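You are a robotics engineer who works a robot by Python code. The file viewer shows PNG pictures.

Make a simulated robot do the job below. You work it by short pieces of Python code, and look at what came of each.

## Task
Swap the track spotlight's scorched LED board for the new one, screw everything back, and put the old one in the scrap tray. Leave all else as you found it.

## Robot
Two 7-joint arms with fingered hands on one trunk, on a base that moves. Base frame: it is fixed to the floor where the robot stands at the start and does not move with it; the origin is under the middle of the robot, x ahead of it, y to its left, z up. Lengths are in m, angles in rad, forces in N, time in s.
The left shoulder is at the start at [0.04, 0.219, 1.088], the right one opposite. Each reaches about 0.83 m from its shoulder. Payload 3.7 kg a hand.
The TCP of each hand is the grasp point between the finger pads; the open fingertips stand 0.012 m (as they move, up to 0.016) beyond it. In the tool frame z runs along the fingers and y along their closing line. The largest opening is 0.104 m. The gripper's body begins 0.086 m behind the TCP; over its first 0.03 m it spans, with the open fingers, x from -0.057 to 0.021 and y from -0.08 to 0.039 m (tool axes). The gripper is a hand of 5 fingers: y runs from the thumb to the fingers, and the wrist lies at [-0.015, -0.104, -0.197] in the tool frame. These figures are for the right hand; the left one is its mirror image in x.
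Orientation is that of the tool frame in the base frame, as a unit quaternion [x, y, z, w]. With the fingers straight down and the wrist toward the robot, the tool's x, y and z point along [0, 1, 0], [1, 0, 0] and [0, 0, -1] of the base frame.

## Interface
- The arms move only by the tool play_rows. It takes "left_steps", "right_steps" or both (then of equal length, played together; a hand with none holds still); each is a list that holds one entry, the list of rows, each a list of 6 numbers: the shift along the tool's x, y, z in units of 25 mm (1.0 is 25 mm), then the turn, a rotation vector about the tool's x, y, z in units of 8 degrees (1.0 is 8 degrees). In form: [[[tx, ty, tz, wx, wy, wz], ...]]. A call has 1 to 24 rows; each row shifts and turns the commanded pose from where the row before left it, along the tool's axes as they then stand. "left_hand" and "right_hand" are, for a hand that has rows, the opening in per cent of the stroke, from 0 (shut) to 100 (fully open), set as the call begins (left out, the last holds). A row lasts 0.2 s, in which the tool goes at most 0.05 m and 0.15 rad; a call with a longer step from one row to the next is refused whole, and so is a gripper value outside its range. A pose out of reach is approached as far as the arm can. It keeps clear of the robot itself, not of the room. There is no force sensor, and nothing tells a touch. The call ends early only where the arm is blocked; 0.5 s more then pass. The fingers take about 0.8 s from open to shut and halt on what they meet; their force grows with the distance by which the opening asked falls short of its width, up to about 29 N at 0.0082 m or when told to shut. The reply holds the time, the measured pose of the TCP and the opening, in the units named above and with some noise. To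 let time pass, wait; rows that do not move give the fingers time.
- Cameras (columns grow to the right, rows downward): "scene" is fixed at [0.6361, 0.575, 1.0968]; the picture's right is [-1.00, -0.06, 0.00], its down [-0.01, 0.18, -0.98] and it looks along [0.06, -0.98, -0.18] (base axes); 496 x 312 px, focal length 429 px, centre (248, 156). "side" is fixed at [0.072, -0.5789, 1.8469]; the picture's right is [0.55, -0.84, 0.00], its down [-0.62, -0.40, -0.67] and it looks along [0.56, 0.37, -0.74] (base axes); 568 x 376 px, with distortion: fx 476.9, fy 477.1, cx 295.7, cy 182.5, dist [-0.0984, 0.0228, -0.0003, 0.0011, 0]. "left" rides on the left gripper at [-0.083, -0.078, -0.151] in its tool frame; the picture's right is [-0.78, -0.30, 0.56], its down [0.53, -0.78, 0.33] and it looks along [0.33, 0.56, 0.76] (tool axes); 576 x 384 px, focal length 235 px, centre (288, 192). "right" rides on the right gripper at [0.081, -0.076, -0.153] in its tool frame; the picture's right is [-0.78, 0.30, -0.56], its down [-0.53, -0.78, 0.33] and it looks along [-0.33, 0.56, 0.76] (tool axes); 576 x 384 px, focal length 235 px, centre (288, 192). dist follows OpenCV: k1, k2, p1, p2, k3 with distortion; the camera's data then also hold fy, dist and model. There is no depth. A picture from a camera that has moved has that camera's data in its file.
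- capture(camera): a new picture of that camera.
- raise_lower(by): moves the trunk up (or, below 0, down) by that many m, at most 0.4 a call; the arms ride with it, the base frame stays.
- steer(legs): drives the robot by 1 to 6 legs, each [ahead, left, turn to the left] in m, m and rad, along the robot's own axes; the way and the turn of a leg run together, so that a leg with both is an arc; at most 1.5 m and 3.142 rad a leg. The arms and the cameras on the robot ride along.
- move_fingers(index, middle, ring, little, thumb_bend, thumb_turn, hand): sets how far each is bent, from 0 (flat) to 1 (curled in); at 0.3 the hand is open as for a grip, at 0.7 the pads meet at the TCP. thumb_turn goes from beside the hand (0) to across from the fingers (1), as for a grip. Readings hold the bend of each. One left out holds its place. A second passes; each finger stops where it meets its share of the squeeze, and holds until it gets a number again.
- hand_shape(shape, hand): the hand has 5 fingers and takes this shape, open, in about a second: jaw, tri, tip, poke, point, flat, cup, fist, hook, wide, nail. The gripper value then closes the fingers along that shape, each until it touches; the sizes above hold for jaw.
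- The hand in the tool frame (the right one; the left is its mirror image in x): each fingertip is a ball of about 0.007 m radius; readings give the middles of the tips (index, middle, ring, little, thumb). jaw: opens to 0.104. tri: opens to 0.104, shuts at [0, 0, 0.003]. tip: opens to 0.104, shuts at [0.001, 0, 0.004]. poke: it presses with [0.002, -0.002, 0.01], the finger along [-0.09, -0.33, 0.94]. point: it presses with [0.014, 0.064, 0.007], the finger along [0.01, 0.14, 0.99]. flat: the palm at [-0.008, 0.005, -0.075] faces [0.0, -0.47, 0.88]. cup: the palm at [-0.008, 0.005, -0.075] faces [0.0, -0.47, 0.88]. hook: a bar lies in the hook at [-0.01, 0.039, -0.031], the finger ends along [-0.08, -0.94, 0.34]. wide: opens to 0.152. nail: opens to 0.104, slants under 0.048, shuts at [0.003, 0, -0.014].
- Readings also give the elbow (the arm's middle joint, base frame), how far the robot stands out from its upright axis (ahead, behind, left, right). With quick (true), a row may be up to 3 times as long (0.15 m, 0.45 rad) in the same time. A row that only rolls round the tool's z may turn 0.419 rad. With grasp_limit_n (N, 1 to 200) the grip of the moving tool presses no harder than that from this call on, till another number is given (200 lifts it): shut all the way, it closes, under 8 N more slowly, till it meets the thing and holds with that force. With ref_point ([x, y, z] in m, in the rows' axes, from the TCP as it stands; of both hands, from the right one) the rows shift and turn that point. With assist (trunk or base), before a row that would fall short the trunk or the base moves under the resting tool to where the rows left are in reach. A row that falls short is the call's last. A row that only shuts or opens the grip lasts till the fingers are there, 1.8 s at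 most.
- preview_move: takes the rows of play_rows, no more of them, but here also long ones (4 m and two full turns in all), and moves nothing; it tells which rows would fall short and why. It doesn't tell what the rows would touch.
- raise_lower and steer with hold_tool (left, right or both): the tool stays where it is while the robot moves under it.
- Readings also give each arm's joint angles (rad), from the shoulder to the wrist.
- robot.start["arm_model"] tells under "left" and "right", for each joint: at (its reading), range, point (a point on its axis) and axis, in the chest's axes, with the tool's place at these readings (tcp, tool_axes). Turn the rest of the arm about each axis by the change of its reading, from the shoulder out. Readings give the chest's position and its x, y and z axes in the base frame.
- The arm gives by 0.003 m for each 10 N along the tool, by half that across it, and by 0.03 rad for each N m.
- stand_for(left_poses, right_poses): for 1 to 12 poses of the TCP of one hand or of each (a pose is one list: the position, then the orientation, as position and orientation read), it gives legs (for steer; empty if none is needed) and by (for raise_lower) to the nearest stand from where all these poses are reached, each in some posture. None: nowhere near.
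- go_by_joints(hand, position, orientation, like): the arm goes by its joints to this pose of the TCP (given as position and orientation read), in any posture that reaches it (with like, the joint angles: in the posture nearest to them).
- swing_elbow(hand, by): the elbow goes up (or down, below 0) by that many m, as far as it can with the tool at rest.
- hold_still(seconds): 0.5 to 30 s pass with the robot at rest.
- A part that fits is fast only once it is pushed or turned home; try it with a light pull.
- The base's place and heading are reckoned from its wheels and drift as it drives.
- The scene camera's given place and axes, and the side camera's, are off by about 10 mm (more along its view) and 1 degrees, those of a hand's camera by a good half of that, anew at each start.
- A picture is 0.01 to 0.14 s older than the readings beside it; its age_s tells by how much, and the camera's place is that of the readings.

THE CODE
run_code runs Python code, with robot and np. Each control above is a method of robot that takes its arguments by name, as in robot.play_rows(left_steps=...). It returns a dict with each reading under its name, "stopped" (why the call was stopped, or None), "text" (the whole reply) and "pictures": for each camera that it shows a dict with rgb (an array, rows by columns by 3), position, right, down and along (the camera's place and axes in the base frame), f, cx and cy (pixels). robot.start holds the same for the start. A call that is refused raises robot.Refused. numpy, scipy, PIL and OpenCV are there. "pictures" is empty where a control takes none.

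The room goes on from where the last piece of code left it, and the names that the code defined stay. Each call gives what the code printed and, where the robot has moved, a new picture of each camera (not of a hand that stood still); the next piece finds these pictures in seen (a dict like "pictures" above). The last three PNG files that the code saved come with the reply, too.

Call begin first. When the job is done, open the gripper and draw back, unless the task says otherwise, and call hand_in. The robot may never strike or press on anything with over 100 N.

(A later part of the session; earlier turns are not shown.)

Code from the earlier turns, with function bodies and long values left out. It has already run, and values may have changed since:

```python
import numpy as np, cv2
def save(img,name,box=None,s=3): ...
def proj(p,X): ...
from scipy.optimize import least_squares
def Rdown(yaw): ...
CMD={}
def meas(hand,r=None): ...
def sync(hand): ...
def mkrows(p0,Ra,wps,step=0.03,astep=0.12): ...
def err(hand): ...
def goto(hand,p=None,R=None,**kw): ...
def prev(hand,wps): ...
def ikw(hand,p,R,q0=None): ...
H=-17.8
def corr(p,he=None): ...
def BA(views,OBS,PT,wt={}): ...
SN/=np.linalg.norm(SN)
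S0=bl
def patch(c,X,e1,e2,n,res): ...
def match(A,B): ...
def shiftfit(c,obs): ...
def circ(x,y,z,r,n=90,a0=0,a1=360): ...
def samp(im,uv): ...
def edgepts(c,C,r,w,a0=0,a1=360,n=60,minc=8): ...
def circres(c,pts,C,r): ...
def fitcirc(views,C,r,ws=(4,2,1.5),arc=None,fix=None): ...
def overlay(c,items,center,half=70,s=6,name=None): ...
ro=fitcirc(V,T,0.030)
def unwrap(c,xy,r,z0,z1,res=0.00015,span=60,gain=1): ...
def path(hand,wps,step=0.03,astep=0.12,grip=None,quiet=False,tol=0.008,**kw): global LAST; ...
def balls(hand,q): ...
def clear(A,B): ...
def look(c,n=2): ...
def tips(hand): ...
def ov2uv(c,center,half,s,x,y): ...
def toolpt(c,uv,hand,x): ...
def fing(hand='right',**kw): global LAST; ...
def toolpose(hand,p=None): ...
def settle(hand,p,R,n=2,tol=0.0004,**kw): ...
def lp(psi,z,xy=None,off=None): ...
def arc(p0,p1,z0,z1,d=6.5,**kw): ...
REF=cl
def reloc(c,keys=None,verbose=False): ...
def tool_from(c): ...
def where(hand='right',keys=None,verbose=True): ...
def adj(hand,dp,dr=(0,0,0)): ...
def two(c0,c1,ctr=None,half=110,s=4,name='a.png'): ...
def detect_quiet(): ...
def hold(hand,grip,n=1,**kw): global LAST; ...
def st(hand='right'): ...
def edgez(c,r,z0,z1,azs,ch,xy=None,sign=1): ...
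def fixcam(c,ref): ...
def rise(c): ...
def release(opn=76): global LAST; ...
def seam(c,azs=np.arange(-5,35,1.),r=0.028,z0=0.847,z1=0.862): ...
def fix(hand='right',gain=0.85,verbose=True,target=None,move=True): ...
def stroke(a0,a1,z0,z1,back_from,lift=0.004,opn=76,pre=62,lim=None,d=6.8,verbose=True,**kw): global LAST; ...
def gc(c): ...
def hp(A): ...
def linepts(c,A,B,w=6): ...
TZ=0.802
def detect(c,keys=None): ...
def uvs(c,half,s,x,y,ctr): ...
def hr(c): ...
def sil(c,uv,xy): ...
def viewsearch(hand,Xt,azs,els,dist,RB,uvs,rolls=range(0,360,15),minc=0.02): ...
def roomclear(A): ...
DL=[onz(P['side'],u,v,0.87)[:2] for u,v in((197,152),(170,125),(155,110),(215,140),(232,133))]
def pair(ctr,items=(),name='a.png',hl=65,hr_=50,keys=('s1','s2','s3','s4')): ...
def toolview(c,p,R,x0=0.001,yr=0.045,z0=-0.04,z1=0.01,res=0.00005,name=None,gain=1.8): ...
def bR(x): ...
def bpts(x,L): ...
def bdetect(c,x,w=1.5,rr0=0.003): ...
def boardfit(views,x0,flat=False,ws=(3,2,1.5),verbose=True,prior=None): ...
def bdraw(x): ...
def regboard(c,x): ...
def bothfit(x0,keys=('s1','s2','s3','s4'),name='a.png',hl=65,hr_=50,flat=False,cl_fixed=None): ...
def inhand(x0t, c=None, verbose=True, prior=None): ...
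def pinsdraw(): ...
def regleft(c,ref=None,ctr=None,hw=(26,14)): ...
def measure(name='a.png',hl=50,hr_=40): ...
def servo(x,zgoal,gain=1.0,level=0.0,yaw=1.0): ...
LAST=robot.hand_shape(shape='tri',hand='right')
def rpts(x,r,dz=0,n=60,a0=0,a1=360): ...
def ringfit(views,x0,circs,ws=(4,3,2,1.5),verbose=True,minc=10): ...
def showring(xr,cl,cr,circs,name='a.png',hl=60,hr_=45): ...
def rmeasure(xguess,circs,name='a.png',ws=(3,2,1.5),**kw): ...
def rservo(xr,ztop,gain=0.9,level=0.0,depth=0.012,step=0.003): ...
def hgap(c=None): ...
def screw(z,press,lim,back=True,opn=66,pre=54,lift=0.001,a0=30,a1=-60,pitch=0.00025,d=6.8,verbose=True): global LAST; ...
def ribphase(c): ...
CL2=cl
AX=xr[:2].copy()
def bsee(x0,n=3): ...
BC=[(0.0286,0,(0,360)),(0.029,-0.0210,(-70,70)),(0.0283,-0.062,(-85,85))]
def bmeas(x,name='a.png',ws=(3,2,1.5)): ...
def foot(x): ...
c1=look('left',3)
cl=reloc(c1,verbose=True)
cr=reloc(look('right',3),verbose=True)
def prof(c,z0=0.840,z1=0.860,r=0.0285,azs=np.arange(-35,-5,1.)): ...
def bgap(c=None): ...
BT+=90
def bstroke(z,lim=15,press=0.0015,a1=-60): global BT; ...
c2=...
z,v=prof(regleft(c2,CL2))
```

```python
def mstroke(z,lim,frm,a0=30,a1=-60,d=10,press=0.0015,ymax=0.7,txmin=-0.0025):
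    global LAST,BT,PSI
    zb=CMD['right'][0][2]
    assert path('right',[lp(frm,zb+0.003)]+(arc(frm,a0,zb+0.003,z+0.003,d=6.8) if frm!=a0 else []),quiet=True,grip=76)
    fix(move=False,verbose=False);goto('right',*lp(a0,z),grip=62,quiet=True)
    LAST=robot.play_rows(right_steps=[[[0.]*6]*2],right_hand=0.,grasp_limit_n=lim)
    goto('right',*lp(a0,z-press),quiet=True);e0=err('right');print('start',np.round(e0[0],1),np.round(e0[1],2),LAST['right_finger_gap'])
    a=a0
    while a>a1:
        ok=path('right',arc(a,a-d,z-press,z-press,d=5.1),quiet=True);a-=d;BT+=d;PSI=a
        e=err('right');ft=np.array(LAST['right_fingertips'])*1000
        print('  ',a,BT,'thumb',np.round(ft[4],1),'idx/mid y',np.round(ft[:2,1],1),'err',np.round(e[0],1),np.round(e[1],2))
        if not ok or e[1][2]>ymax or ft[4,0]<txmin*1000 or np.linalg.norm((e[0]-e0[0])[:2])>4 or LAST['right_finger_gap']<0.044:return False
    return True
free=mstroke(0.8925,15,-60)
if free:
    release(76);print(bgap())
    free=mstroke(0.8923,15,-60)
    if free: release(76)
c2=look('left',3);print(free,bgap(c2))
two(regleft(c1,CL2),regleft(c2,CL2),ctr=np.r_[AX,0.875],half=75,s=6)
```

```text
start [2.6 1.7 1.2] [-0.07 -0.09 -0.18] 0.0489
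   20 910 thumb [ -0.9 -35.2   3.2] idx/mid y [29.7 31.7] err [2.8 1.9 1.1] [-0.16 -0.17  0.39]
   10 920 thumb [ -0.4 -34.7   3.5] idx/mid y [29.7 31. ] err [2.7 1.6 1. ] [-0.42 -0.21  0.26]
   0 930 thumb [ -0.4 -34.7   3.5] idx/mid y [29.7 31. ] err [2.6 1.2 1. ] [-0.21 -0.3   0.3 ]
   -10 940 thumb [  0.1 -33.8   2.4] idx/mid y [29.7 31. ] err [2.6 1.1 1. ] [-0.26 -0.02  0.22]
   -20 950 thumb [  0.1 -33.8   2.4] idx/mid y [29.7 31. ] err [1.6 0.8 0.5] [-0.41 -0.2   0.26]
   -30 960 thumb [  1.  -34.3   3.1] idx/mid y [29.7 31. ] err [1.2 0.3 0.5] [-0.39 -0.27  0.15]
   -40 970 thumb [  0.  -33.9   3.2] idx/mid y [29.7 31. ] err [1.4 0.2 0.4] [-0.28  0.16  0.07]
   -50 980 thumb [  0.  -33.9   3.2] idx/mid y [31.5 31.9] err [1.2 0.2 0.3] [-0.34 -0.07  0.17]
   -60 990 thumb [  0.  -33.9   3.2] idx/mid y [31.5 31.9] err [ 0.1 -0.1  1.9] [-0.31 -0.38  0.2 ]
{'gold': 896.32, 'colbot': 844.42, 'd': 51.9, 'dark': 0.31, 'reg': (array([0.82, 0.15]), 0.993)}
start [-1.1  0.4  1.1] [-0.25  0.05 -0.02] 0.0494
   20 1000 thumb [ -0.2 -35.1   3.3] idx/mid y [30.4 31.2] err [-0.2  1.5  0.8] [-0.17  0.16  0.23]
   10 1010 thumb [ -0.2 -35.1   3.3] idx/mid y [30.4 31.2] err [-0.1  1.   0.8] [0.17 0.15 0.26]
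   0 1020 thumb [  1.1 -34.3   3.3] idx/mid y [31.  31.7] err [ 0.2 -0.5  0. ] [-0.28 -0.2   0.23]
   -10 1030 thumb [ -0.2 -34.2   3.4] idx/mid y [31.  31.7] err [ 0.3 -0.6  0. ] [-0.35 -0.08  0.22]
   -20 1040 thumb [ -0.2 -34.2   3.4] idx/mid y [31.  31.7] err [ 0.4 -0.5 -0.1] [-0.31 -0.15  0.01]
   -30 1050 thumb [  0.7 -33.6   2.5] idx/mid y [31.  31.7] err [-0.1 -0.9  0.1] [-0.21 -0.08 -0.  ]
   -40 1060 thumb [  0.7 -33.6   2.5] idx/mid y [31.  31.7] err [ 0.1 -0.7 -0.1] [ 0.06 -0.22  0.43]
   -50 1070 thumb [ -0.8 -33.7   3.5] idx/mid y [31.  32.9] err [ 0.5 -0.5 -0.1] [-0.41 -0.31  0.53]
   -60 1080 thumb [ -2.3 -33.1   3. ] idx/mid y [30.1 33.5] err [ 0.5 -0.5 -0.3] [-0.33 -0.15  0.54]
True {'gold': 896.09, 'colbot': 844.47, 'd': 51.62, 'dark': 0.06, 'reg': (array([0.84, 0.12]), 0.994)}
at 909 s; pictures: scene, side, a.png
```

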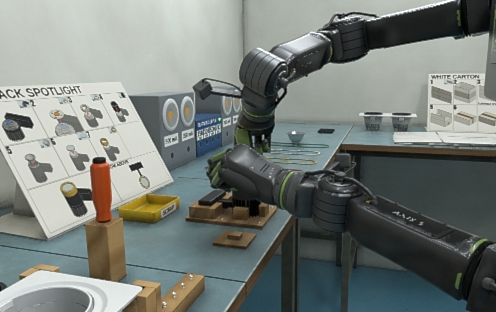

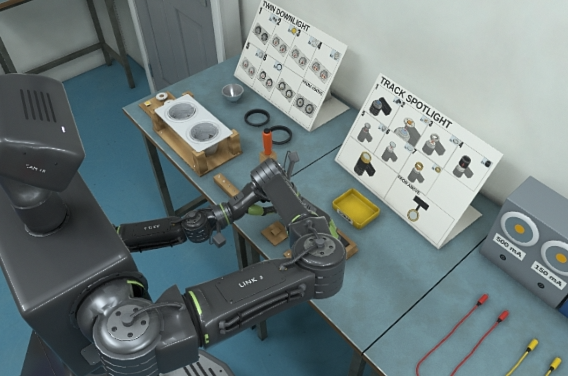

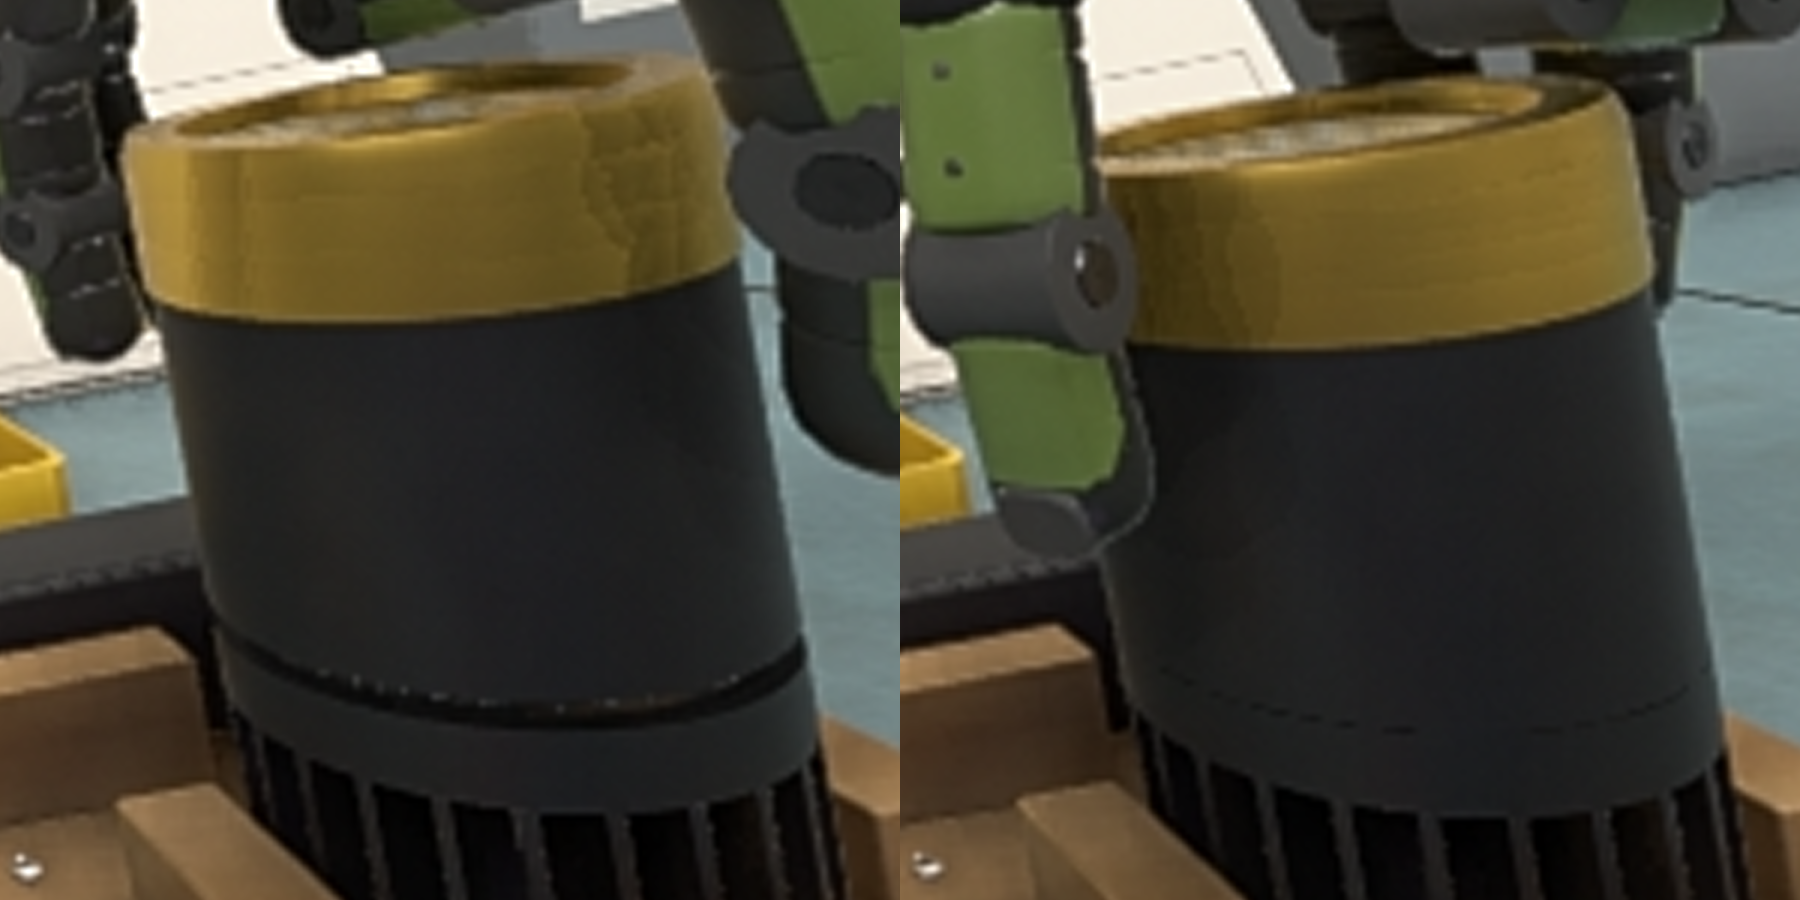

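```python
free=mstroke(0.8915,25,-60,a0=10,a1=-22,d=4,press=0.002,ymax=0.95,txmin=-0.004)
c2=look('left',3);print(free,bgap(c2))
save(np.hstack([overlay(REF,[],np.r_[AX,0.875],60,7.5),overlay(regleft(c2,CL2),[],np.r_[AX,0.875],75,6)]),'a.png',s=1)
```

```text
start [0.3 1.1 0.2] [-0.06  0.25 -0.07] 0.0451
   6 1084 thumb [ -3.1 -34.1   3.1] idx/mid y [30.  31.1] err [1.  1.9 0.7] [0.18 0.14 0.52]
   2 1088 thumb [ -4.5 -33.4   2.4] idx/mid y [30.4 31.1] err [-0.3  1.5  0. ] [-0.16  0.02  1.01]
False {'gold': 896.06, 'colbot': 844.43, 'd': 51.63, 'dark': 0.08, 'reg': (array([0.97, 0.14]), 0.996)}
at 916 s; pictures: scene, right, side, a.png
```

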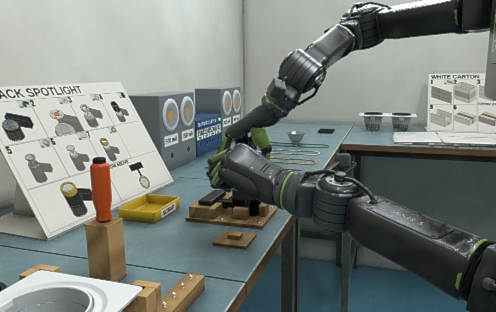

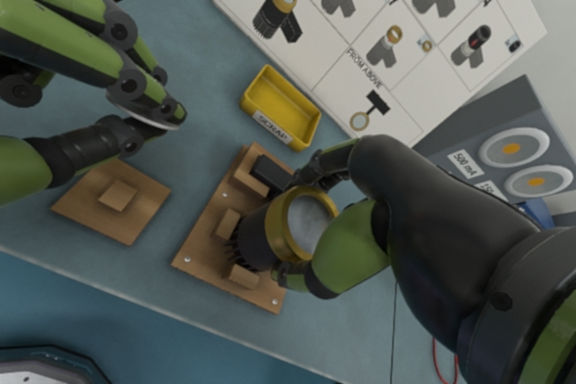

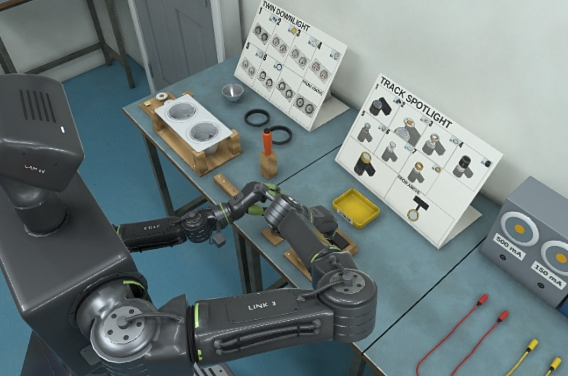

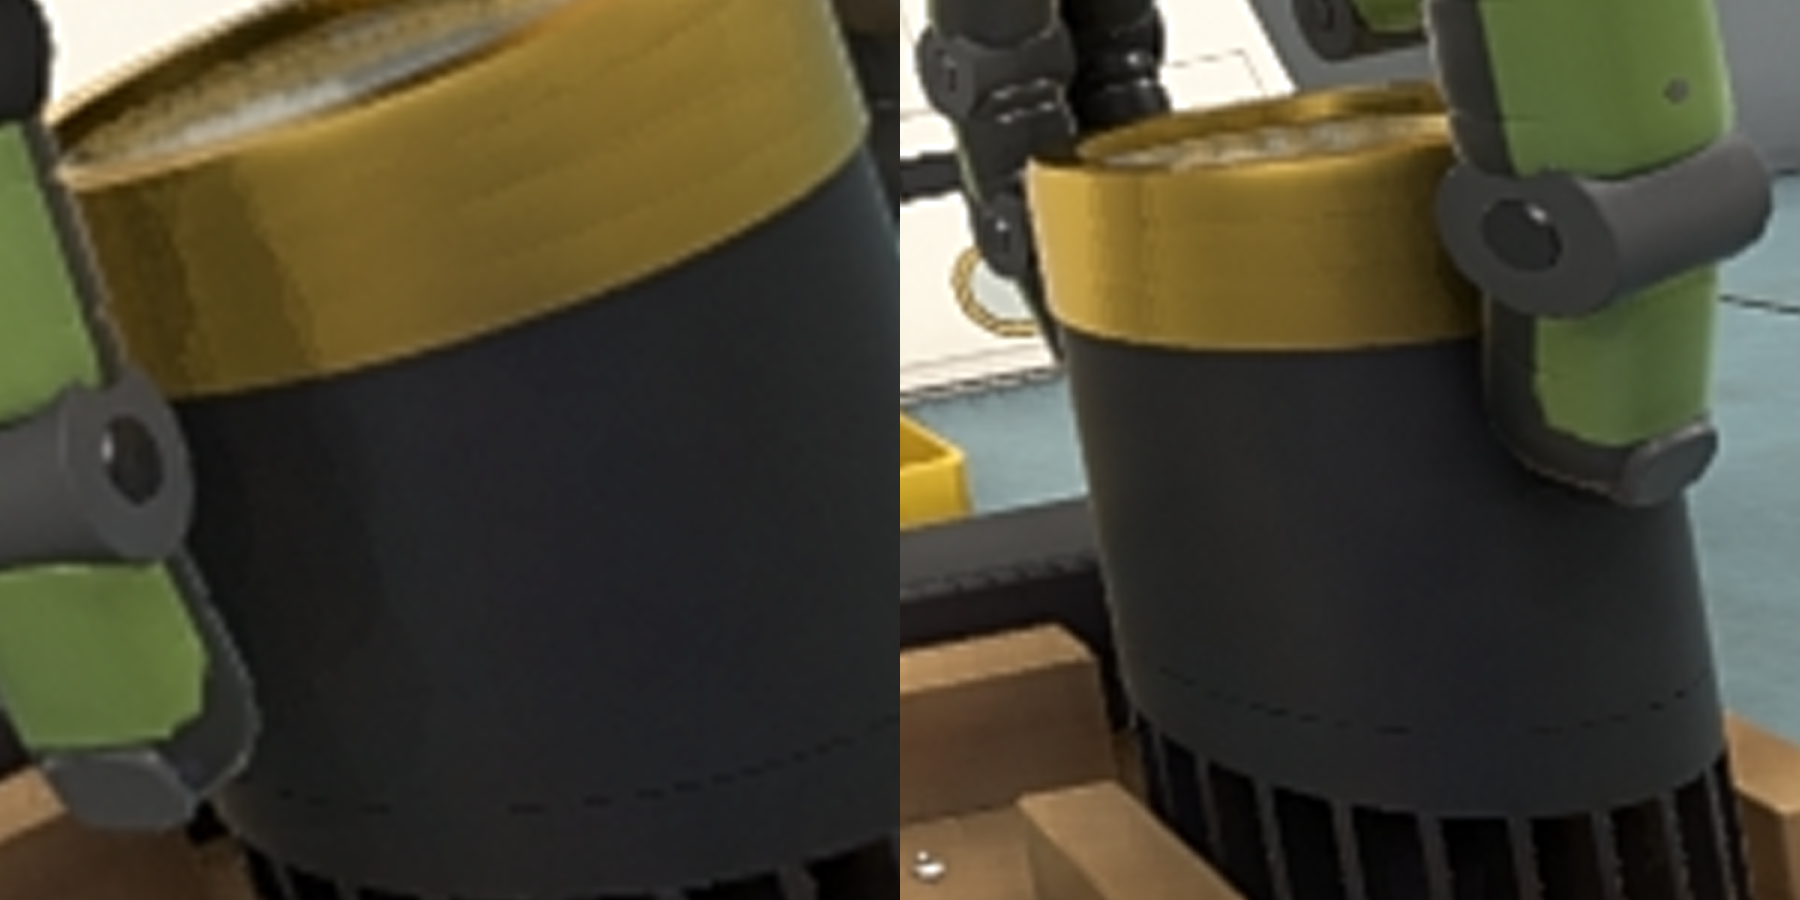

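```python
goto('right',*lp(-0.5,0.8895),quiet=True);st()
c3=look('left',3);print(bgap(c3))
goto('right',*lp(4,0.8895),quiet=True);st()
release(80);st()
goto('right',*lp(4,0.902),step=0.006)
c4=look('left',3);print(bgap(c4))
two(regleft(c3,CL2),regleft(c4,CL2),ctr=np.r_[AX,0.875],half=75,s=6)
```

```text
gap 0.0435 tips [[10.4, 30.4, 3.5], [-9.2, 31.1, 4.0], [-24.7, -4.5, -65.4], [-3.7, -34.1, 3.6]] err [-0.3  0.9  0. ] [-0.   -0.    1.21]
{'gold': 895.89, 'colbot': 844.33, 'd': 51.56, 'dark': 0.12, 'reg': (array([ 0.45, -0.11]), 0.985)}
gap 0.044 tips [[8.6, 30.1, 3.8], [-9.2, 31.1, 4.0], [-24.7, -4.5, -65.4], [0.3, -33.7, 3.0]] err [ 0.2  1.5 -0.1] [-0.05  0.25  0.56]
gap 0.0823 tips [[9.0, 48.8, 3.6], [-9.0, 48.4, 4.9], [-24.2, -7.2, -55.6], [0.4, -50.2, 3.2]] err [ 0.3  2.2 -0.8] [0.04 0.32 0.08]
right at [ 0.6769 -0.2445  0.9007] err mm [ 0.9  0.9 -1.3] deg [0.11 0.23 0.08] gap 0.0824
{'gold': 895.98, 'colbot': 844.37, 'd': 51.61, 'dark': 0.11, 'reg': (array([0.04, 0.04]), 0.997)}
at 920 s; pictures: scene, right, side, a.png
```

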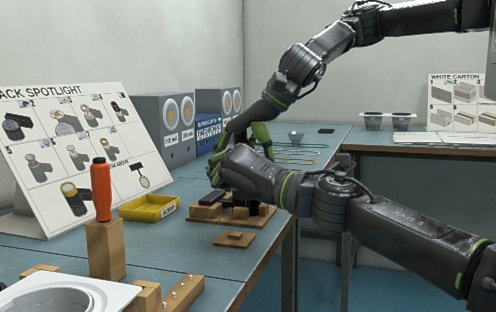

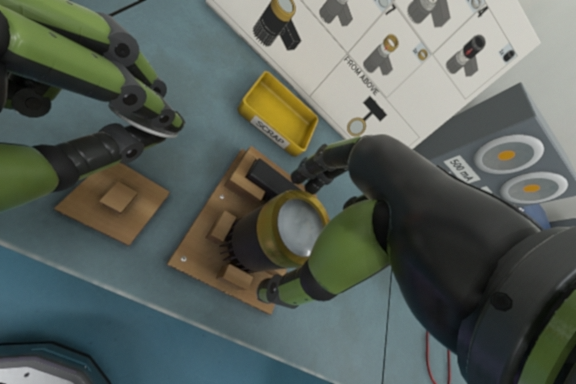

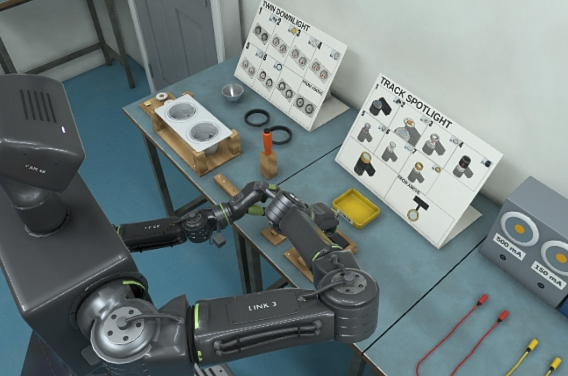

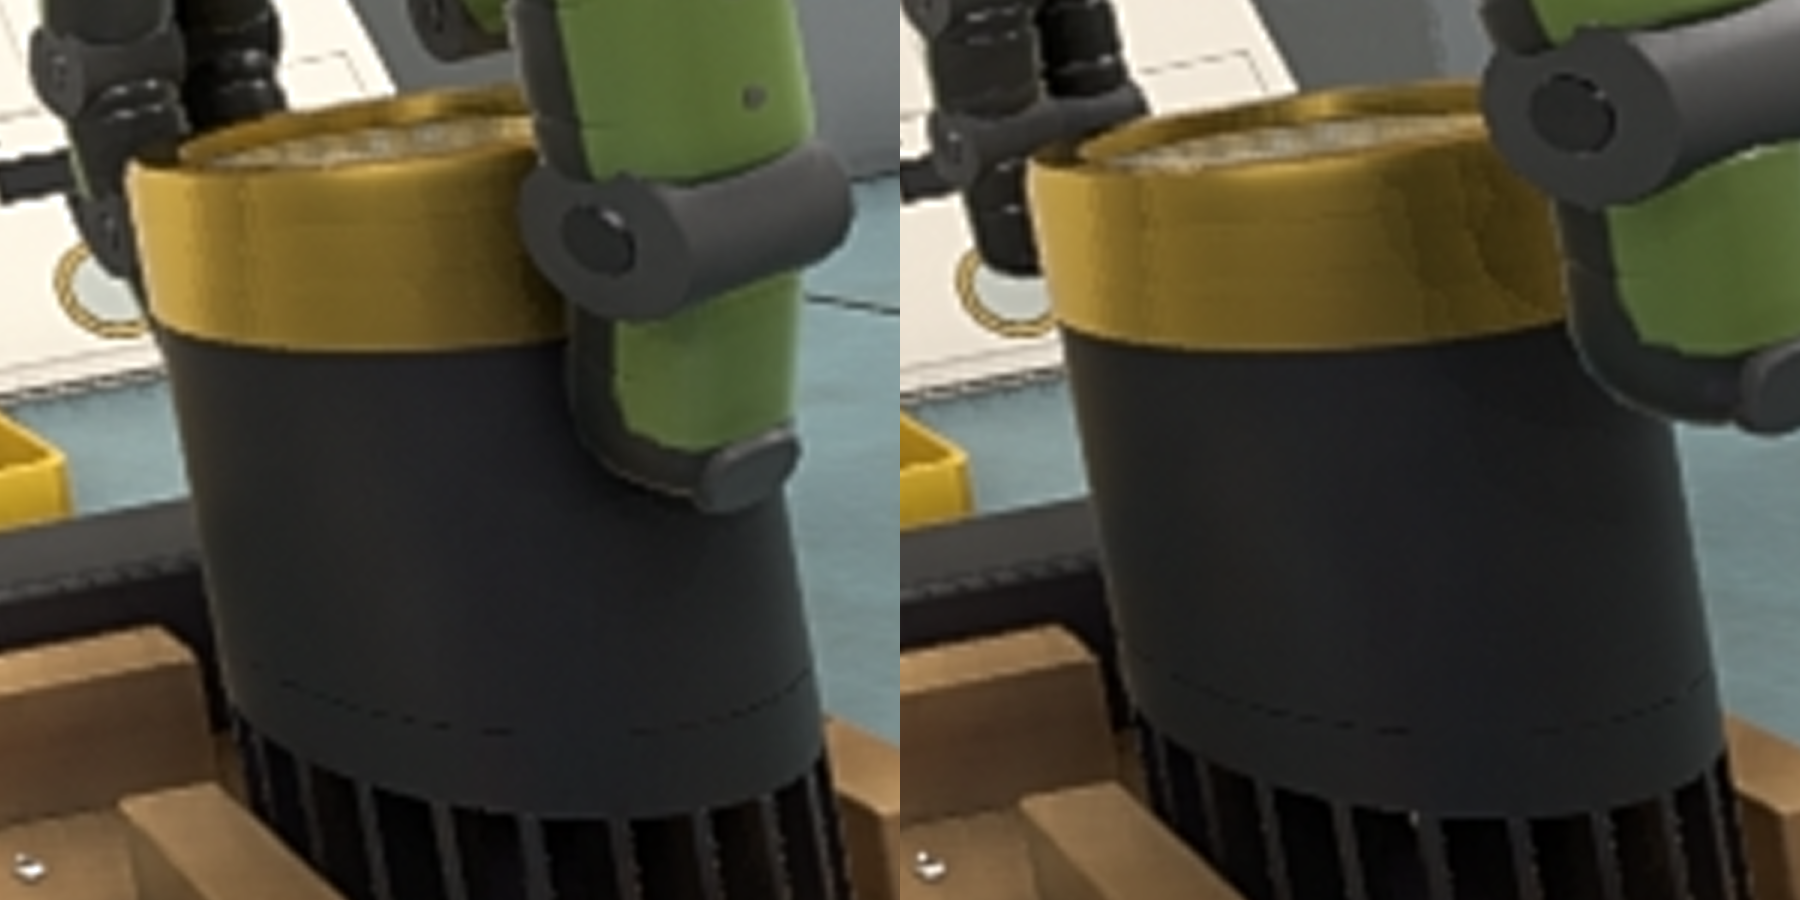

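```python
free=mstroke(0.9105,20,4,a0=10,a1=-14,d=3,press=0.001,ymax=0.9,txmin=-0.0035)
c5=look('left',3);print(free,bgap(c5))
two(regleft(c4,CL2),regleft(c5,CL2),ctr=np.r_[AX,0.885],half=75,s=6)
```

```text
start [ 0.5 -0.3  0.9] [0.1  0.24 0.1 ] 0.0481
   7 1091 thumb [ -1.5 -35.3   3.4] idx/mid y [29.8 32.4] err [1.2 0.5 0.4] [ 0.15 -0.18 -0.07]
   4 1094 thumb [ -3.1 -34.6   2.8] idx/mid y [30.5 32.4] err [1.7 0.9 0.4] [ 0.14 -0.18  0.4 ]
   1 1097 thumb [ -4.5 -34.4   3.2] idx/mid y [29.9 32.6] err [2.3 0.6 1.4] [ 0.   -0.    0.54]
False {'gold': 895.97, 'colbot': 844.34, 'd': 51.63, 'dark': 0.05, 'reg': (array([0.26, 0.07]), 0.993)}
at 925 s; pictures: scene, right, side, a.png
```

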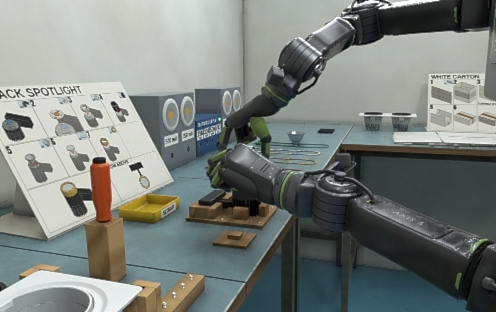

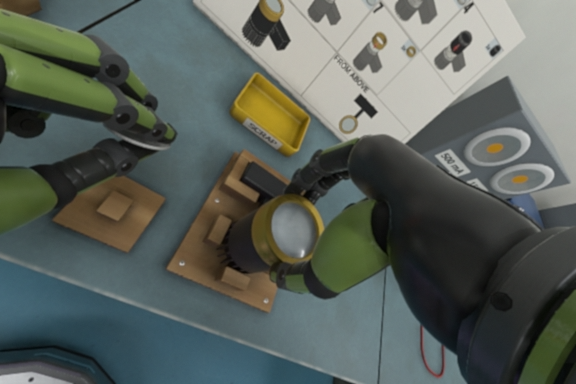

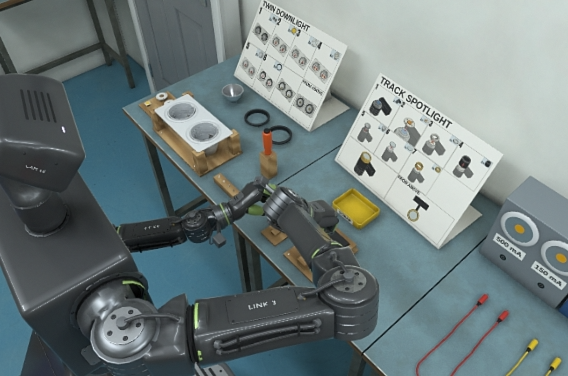

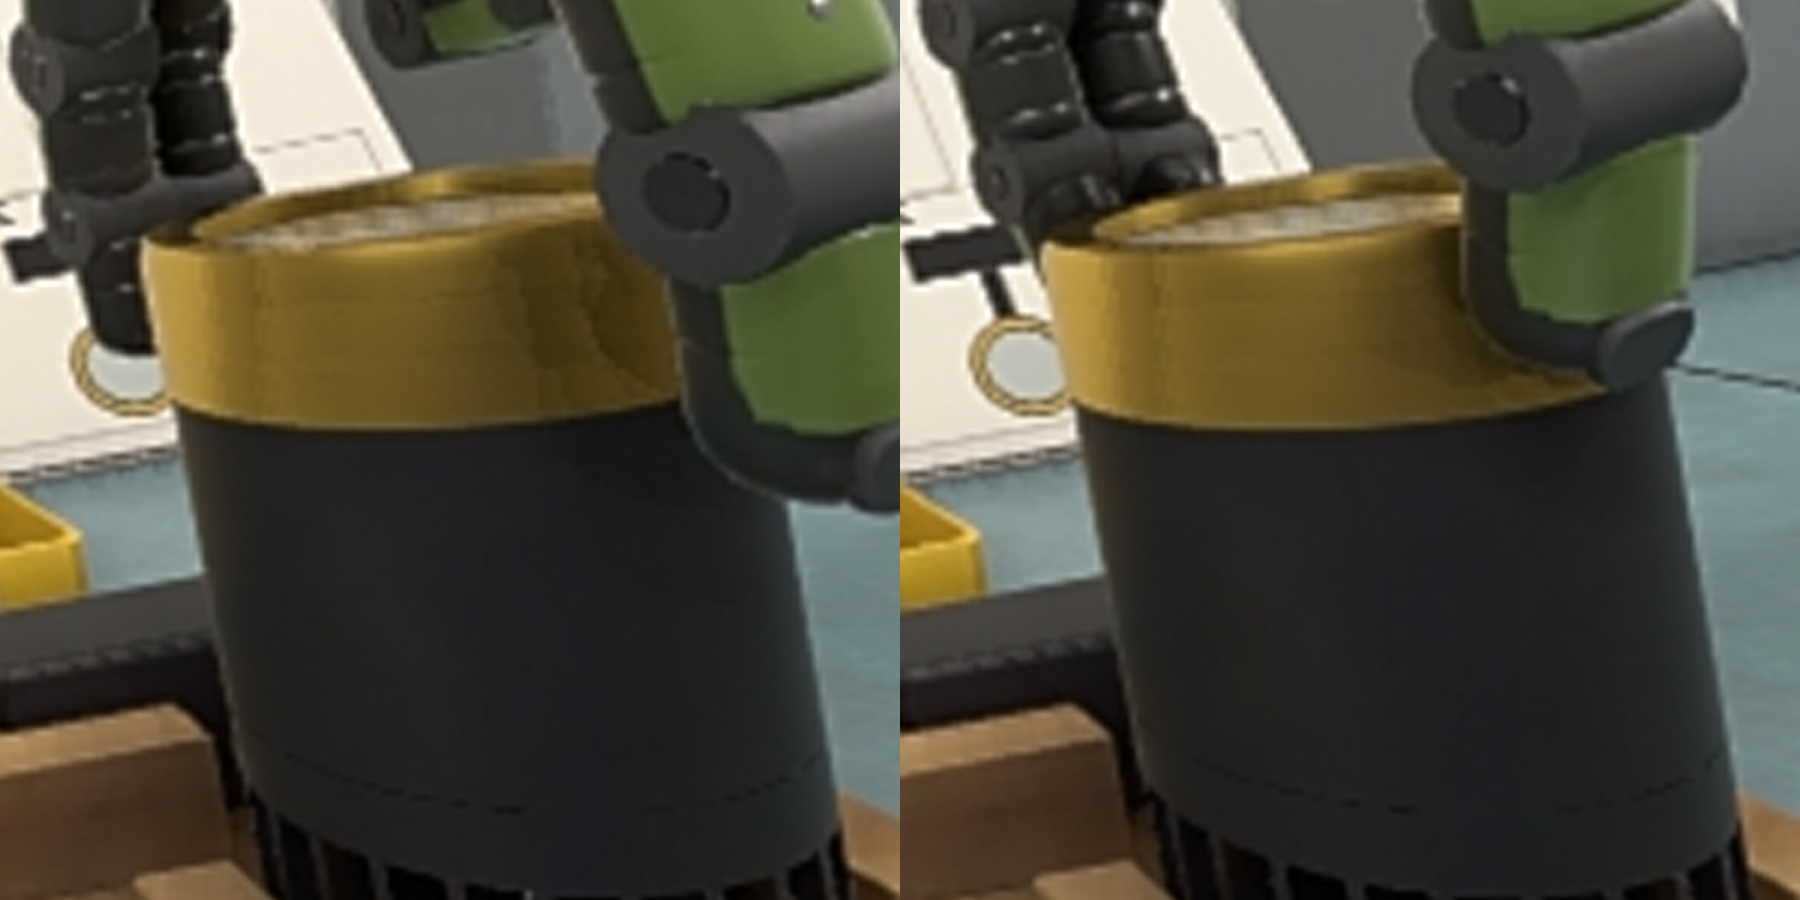

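```python
goto('right',*lp(5,0.9095),quiet=True);release(80);st()
goto('right',*lp(5,0.97),step=0.015)
cA=reloc(look('right',3),verbose=True);cl=reloc(look('left',3))
xg=ringfit([cl,cA],np.r_[AX,0.916,0,0],BC[:2],ws=(3,2,1.5));print(ro)
goto('right',np.array([0.72,-0.33,0.97]),Rdown(H-25))
cB=reloc(look('right',3),verbose=True)
save(cA,'a.png',(130,60,380,310),4);save(cB,'b.png',(0,0,400,300),3);save(cl,'c.png',(200,150,576,384),3)
```

```text
gap 0.0833 tips [[8.3, 47.3, 3.9], [-8.7, 48.7, 4.0], [-25.6, -7.1, -56.1], [0.3, -50.1, 2.4]] err [0.1 1.2 0.2] [ 0.02  0.16 -0.02]
right at [ 0.6759 -0.2446  0.97  ] err mm [-0.1  0.8  0. ] deg [ 0.02  0.16 -0.02] gap 0.083
reloc ['s1', 's2', 's3'] [ 0.35  0.1   0.37 -0.14 -0.39  1.01] res [-0.01  0.06  0.13 -0.04 -0.1  -0.07]
ring [ 0.676  -0.2451  0.9165] off [-0.28  0.36] tilt [0.9 1.2] mad 0.21 186
[ 0.676  -0.2458  0.9158  0.0286]
right at [ 0.7196 -0.3298  0.9711] err mm [-0.4  0.2  1.1] deg [ 0.21  0.09 -0.32] gap 0.083
reloc ['s3', 's4'] [-0.29  0.39  0.51  0.31  0.39  0.74] res [-0.08  0.12  0.11 -0.14]
at 930 s; pictures: scene, right, side, a.png, b.png, c.png
```

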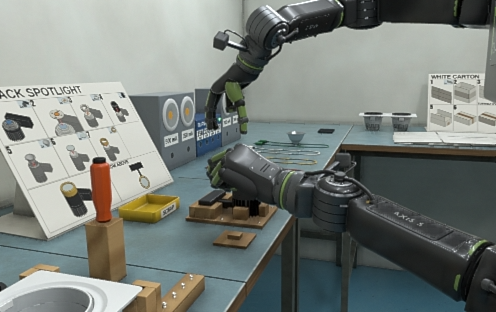

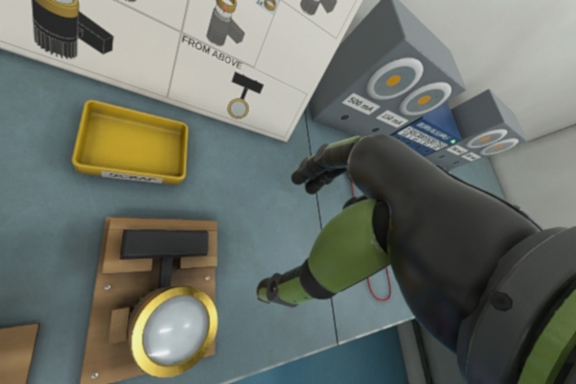

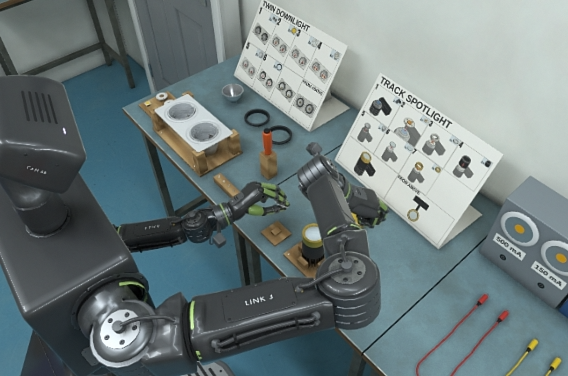

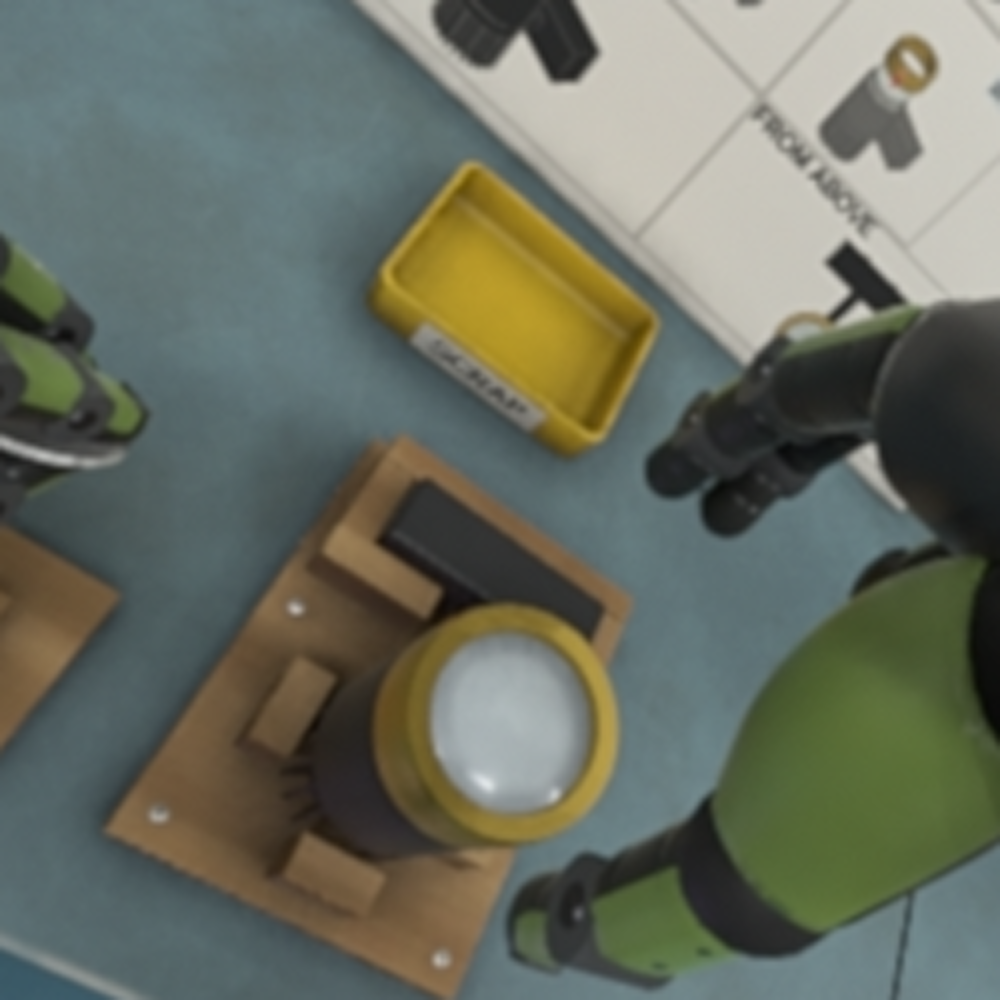

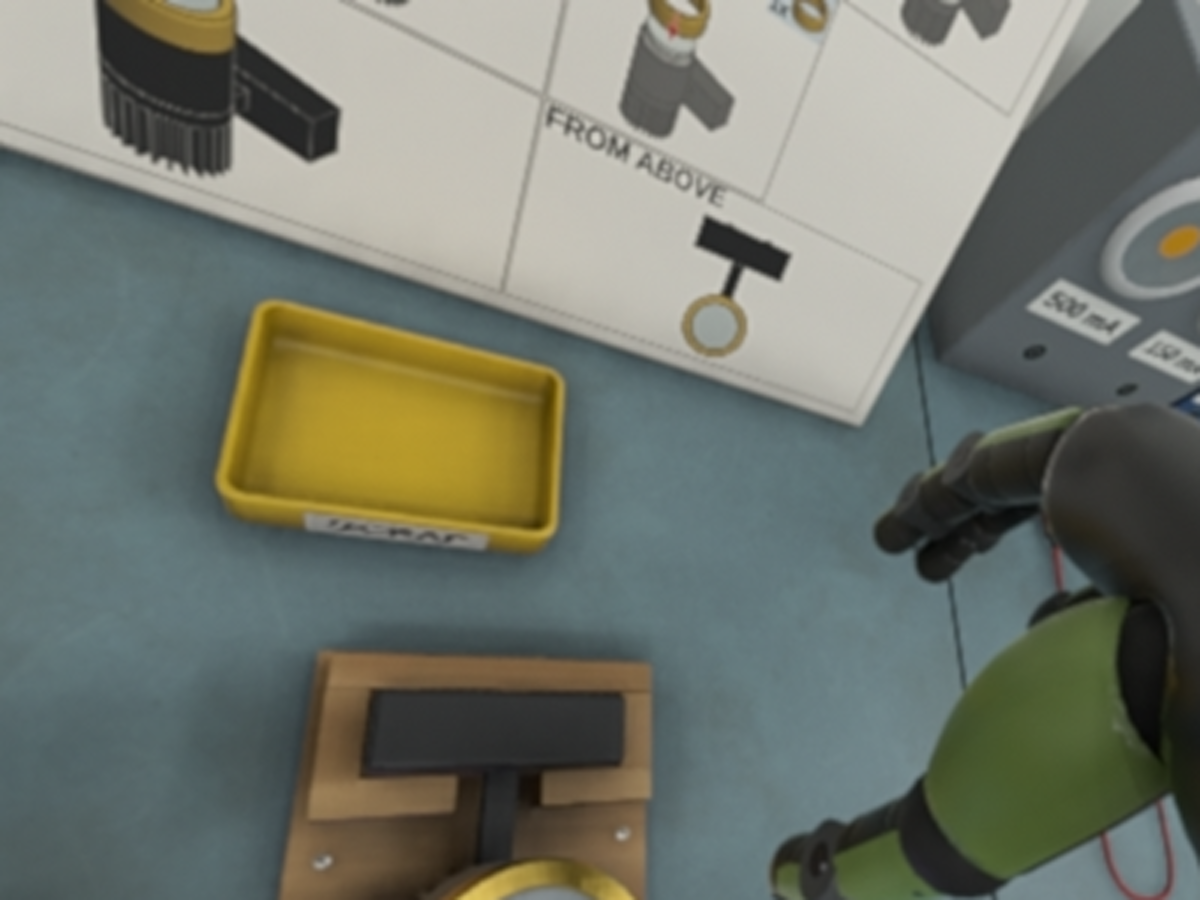

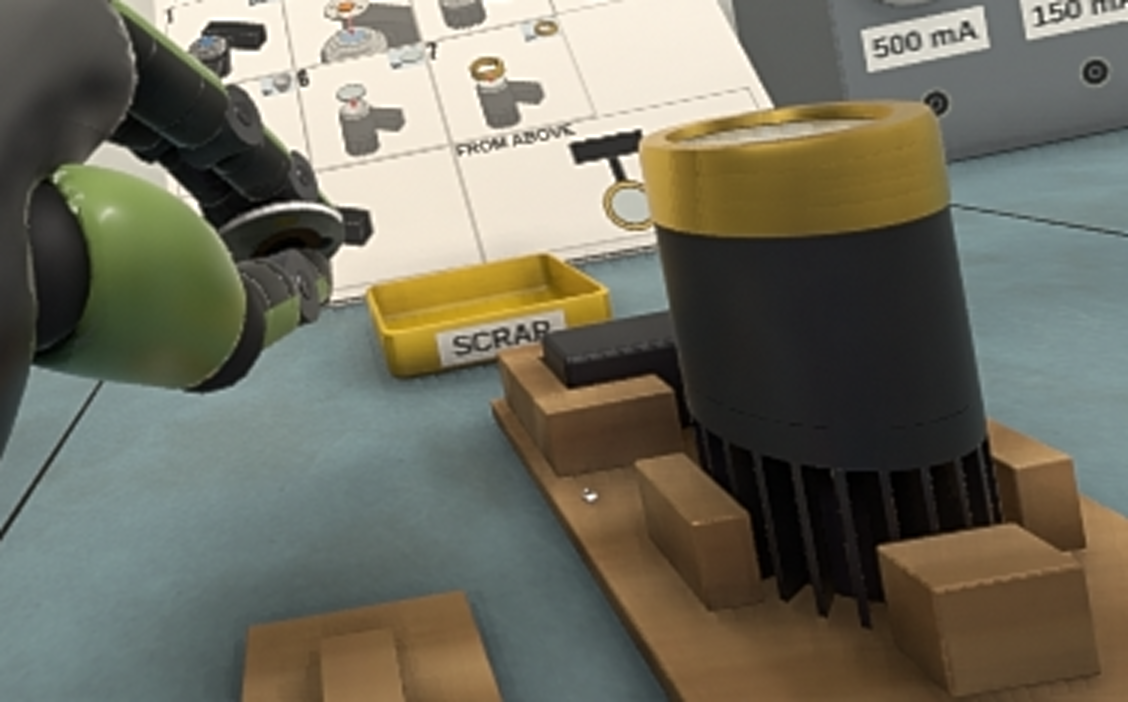

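```python
print(S0,SN)
A=np.array([(470,163),(660,325),(598,443),(378,272)])/4+[130,60]-0.4
B=np.array([(265,300),(565,372),(553,535),(220,490)])/3-0.33
C=np.array([(366,288),(548,254),(608,292),(390,337)])/3+[200,150]-0.33
TC=[]
for a,b,c in zip(A,B,C):
    s=least_squares(lambda X:np.r_[proj(cA,X)-a,proj(cB,X)-b,proj(cl,X)-c],[0.87,-0.25,0.82]);TC.append(s.x);print(np.round(s.x,4),np.round(s.fun,1))
TC=np.array(TC);print(TC.mean(0),np.linalg.norm(TC-np.roll(TC,1,0),axis=1))
print(meas('left'),LAST['left_joints'] if 'left_joints' in LAST else list(LAST))
```

```text
[ 1.0136 -0.1081  0.811 ] [-0.8275  0.2704  0.492 ]
[ 0.9305 -0.2174  0.825 ] [ 0.7 -0.3 -0.5  0.1  0.5  0.3]
[ 0.9042 -0.3224  0.8239] [ 0.5 -1.  -0.1  0.6  0.2  0.3]
[ 0.8245 -0.2993  0.8257] [ 0.1 -0.1 -0.1  0.   0.1  0. ]
[ 0.8534 -0.1965  0.8239] [ 0.9  1.   0.2  0.1 -1.6  0.1]
[ 0.8782 -0.2589  0.8246] [0.0799 0.1082 0.083  0.1067]
(array([ 0.7131, -0.1292,  0.9066]), array([[ 0.4969,  0.6017,  0.6253],
       [ 0.7791,  0.008 , -0.6268],
       [-0.3821,  0.7987, -0.4648]])) ['stopped', 'text', 'time', 'left_position', 'left_orientation', 'left_finger_gap', 'left_shape', 'left_bend', 'left_fingertips', 'left_joint angles', 'left_elbow', 'right_position', 'right_orientation', 'right_finger_gap', 'right_shape', 'right_bend', 'right_fingertips', 'right_joint angles', 'right_elbow', "right joints allow a turn about the tool's z of", 'trunk travel left (down, up)', 'robot x, y, heading', 'stands out', 'chest position', 'chest axes', 'pictures']
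at 930 s; pictures: none, as the robot has not moved
```

```python
TRC=TC.mean(0)
goto('right',np.array([0.70,-0.48,0.97]),Rdown(H+15))
sync('left')
def obst(A):
    O=np.array([[.858,.027,z,.025] for z in(.83,.87,.91,.96)]+[[*AX,z,.035] for z in(.83,.86,.89)]+[[*DL[i],.85,.04] for i in range(len(DL))])
    return round(clear(A,O),3),round(((A[:,:3]-S0)@SN-A[:,3]).min(),3),round((A[:12,2]-A[:12,3]).min()-TZ,3),round(clear(A,balls('right',LAST['right_joint angles'])),3)
for yaw in(-75,-90,-105):
    W=[(CMD['left'][0]+np.array([0.01,0.0,0.06]),CMD['left'][1]),(np.array([0.78,-0.16,0.96]),Rdown(-65)),(np.r_[TRC[:2],0.90],Rdown(yaw)),(np.r_[TRC[:2],0.82],Rdown(yaw))]
    print(yaw,prev('left',W))
rows,poses=mkrows(*CMD['left'],W,0.04,0.2);q=LAST['left_joint angles']
for p,R in poses:
    r=ikw('left',p,R,q);q=r[0] if isinstance(r,tuple) else r
    print(np.round(p,3),np.round(q,2),r[1:] if isinstance(r,tuple) else '',obst(balls('left',q)))
```

```text
right at [ 0.6994 -0.4791  0.9689] err mm [-0.6  0.9 -1.1] deg [ 0.08 -0.24  0.05] gap 0.083
-75 left hand would fall short: row 5, 6 (row 5: the arm is stretched; short by 0.035 m and 0.035 rad; no clear posture reaches the last pose from here; it does with the base 0.1 m ahead and 0.0 to the left and the trunk moved by -0.15; with assist the robot looks for a place from which the rows are in reach)
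left fingertips at the last pose, as now bent (base frame): [[0.873, -0.263, 0.815], [0.889, -0.259, 0.816], [0.902, -0.246, 0.884], [0.913, -0.241, 0.89], [0.879, -0.249, 0.816]]
-90 left hand would fall short: row 5, 6 (row 5: the arm is stretched; short by 0.051 m and 0.14 rad; no clear posture reaches the last pose from here; it does with the base 0.1 m ahead and 0.0 to the left and the trunk moved by -0.15; with assist the robot looks for a place from which the rows are in reach)
left fingertips at the last pose, as now bent (base frame): [[0.872, -0.261, 0.815], [0.888, -0.261, 0.816], [0.904, -0.252, 0.884], [0.916, -0.25, 0.89], [0.881, -0.249, 0.816]]
-105 left hand would fall short: row 6, 7 (row 6: the arm is stretched; short by 0.062 m and 0.279 rad; no clear posture reaches the last pose from here; it does with the base 0.2 m ahead and 0.0 to the left; with assist the robot looks for a place from which the rows are in reach)
left fingertips at the last pose, as now bent (base frame): [[0.871, -0.259, 0.815], [0.886, -0.263, 0.816], [0.905, -0.259, 0.884], [0.917, -0.26, 0.89], [0.882, -0.25, 0.816]]
[ 0.718 -0.13   0.936] [ 0.02  0.24 -0.54  1.91 -1.08 -0.4   1.63] (True,) (np.float64(0.068), np.float64(0.274), np.float64(0.029), np.float64(0.289))
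[ 0.723 -0.13   0.966] [ 0.1   0.29 -0.59  1.98 -0.91 -0.51  1.52] (True,) (np.float64(0.076), np.float64(0.284), np.float64(0.036), np.float64(0.277))
[ 0.731 -0.134  0.965] [ 0.29  0.47 -0.73  2.01 -0.52 -0.63  1.32] (True,) (np.float64(0.08), np.float64(0.272), np.float64(0.068), np.float64(0.272))
[ 0.739 -0.138  0.965] [ 0.51  0.6  -0.87  2.   -0.19 -0.7   1.18] (True,) (np.float64(0.085), np.float64(0.259), np.float64(0.109), np.float64(0.267))
[ 0.747 -0.143  0.964] [ 0.74  0.67 -1.01  1.95  0.14 -0.73  1.03] (True,) (np.float64(0.09), np.float64(0.246), np.float64(0.155), np.float64(0.262))
[ 0.756 -0.147  0.963] [ 0.96  0.68 -1.16  1.87  0.48 -0.74  0.84] (True,) (np.float64(0.096), np.float64(0.233), np.float64(0.199), np.float64(0.252))
[ 0.764 -0.151  0.962] [ 1.16  0.65 -1.29  1.74  0.81 -0.77  0.61] (True,) (np.float64(0.102), np.float64(0.22), np.float64(0.239), np.float64(0.241))
[ 0.772 -0.156  0.961] [ 1.3   0.58 -1.38  1.58  1.11 -0.84  0.35] (True,) (np.float64(0.104), np.float64(0.208), np.float64(0.269), np.float64(0.229))
[ 0.78 -0.16  0.96] [ 1.39  0.47 -1.43  1.38  1.34 -0.96  0.1 ] (True,) (np.float64(0.103), np.float64(0.196), np.float64(0.29), np.float64(0.215))
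[ 0.805 -0.185  0.945] [ 1.37  0.32 -1.39  1.08  1.54 -0.96 -0.32] (True,) (np.float64(0.104), np.float64(0.164), np.float64(0.282), np.float64(0.218))
[ 0.829 -0.209  0.93 ] [ 1.37  0.09 -1.31  0.59  1.71 -1.06 -0.82] (True,) (np.float64(0.113), np.float64(0.133), np.float64(0.273), np.float64(0.213))
[ 0.854 -0.234  0.915] [ 1.4  -0.16 -1.24  0.08  1.83 -1.18 -1.28] (False,) (np.float64(0.094), np.float64(0.132), np.float64(0.253), np.float64(0.198))
[ 0.878 -0.259  0.9  ] [ 1.37 -0.17 -1.23  0.08  1.85 -1.23 -1.44] (False,) (np.float64(0.065), np.float64(0.146), np.float64(0.237), np.float64(0.187))
[ 0.878 -0.259  0.86 ] [ 1.31 -0.17 -1.23  0.08  1.85 -1.18 -1.48] (False,) (np.float64(0.054), np.float64(0.135), np.float64(0.2), np.float64(0.2))
[ 0.878 -0.259  0.82 ] [ 1.24 -0.17 -1.22  0.08  1.84 -1.13 -1.52] (False,) (np.float64(0.041), np.float64(0.127), np.float64(0.163), np.float64(0.215))
at 932 s; pictures: scene, right, side
```

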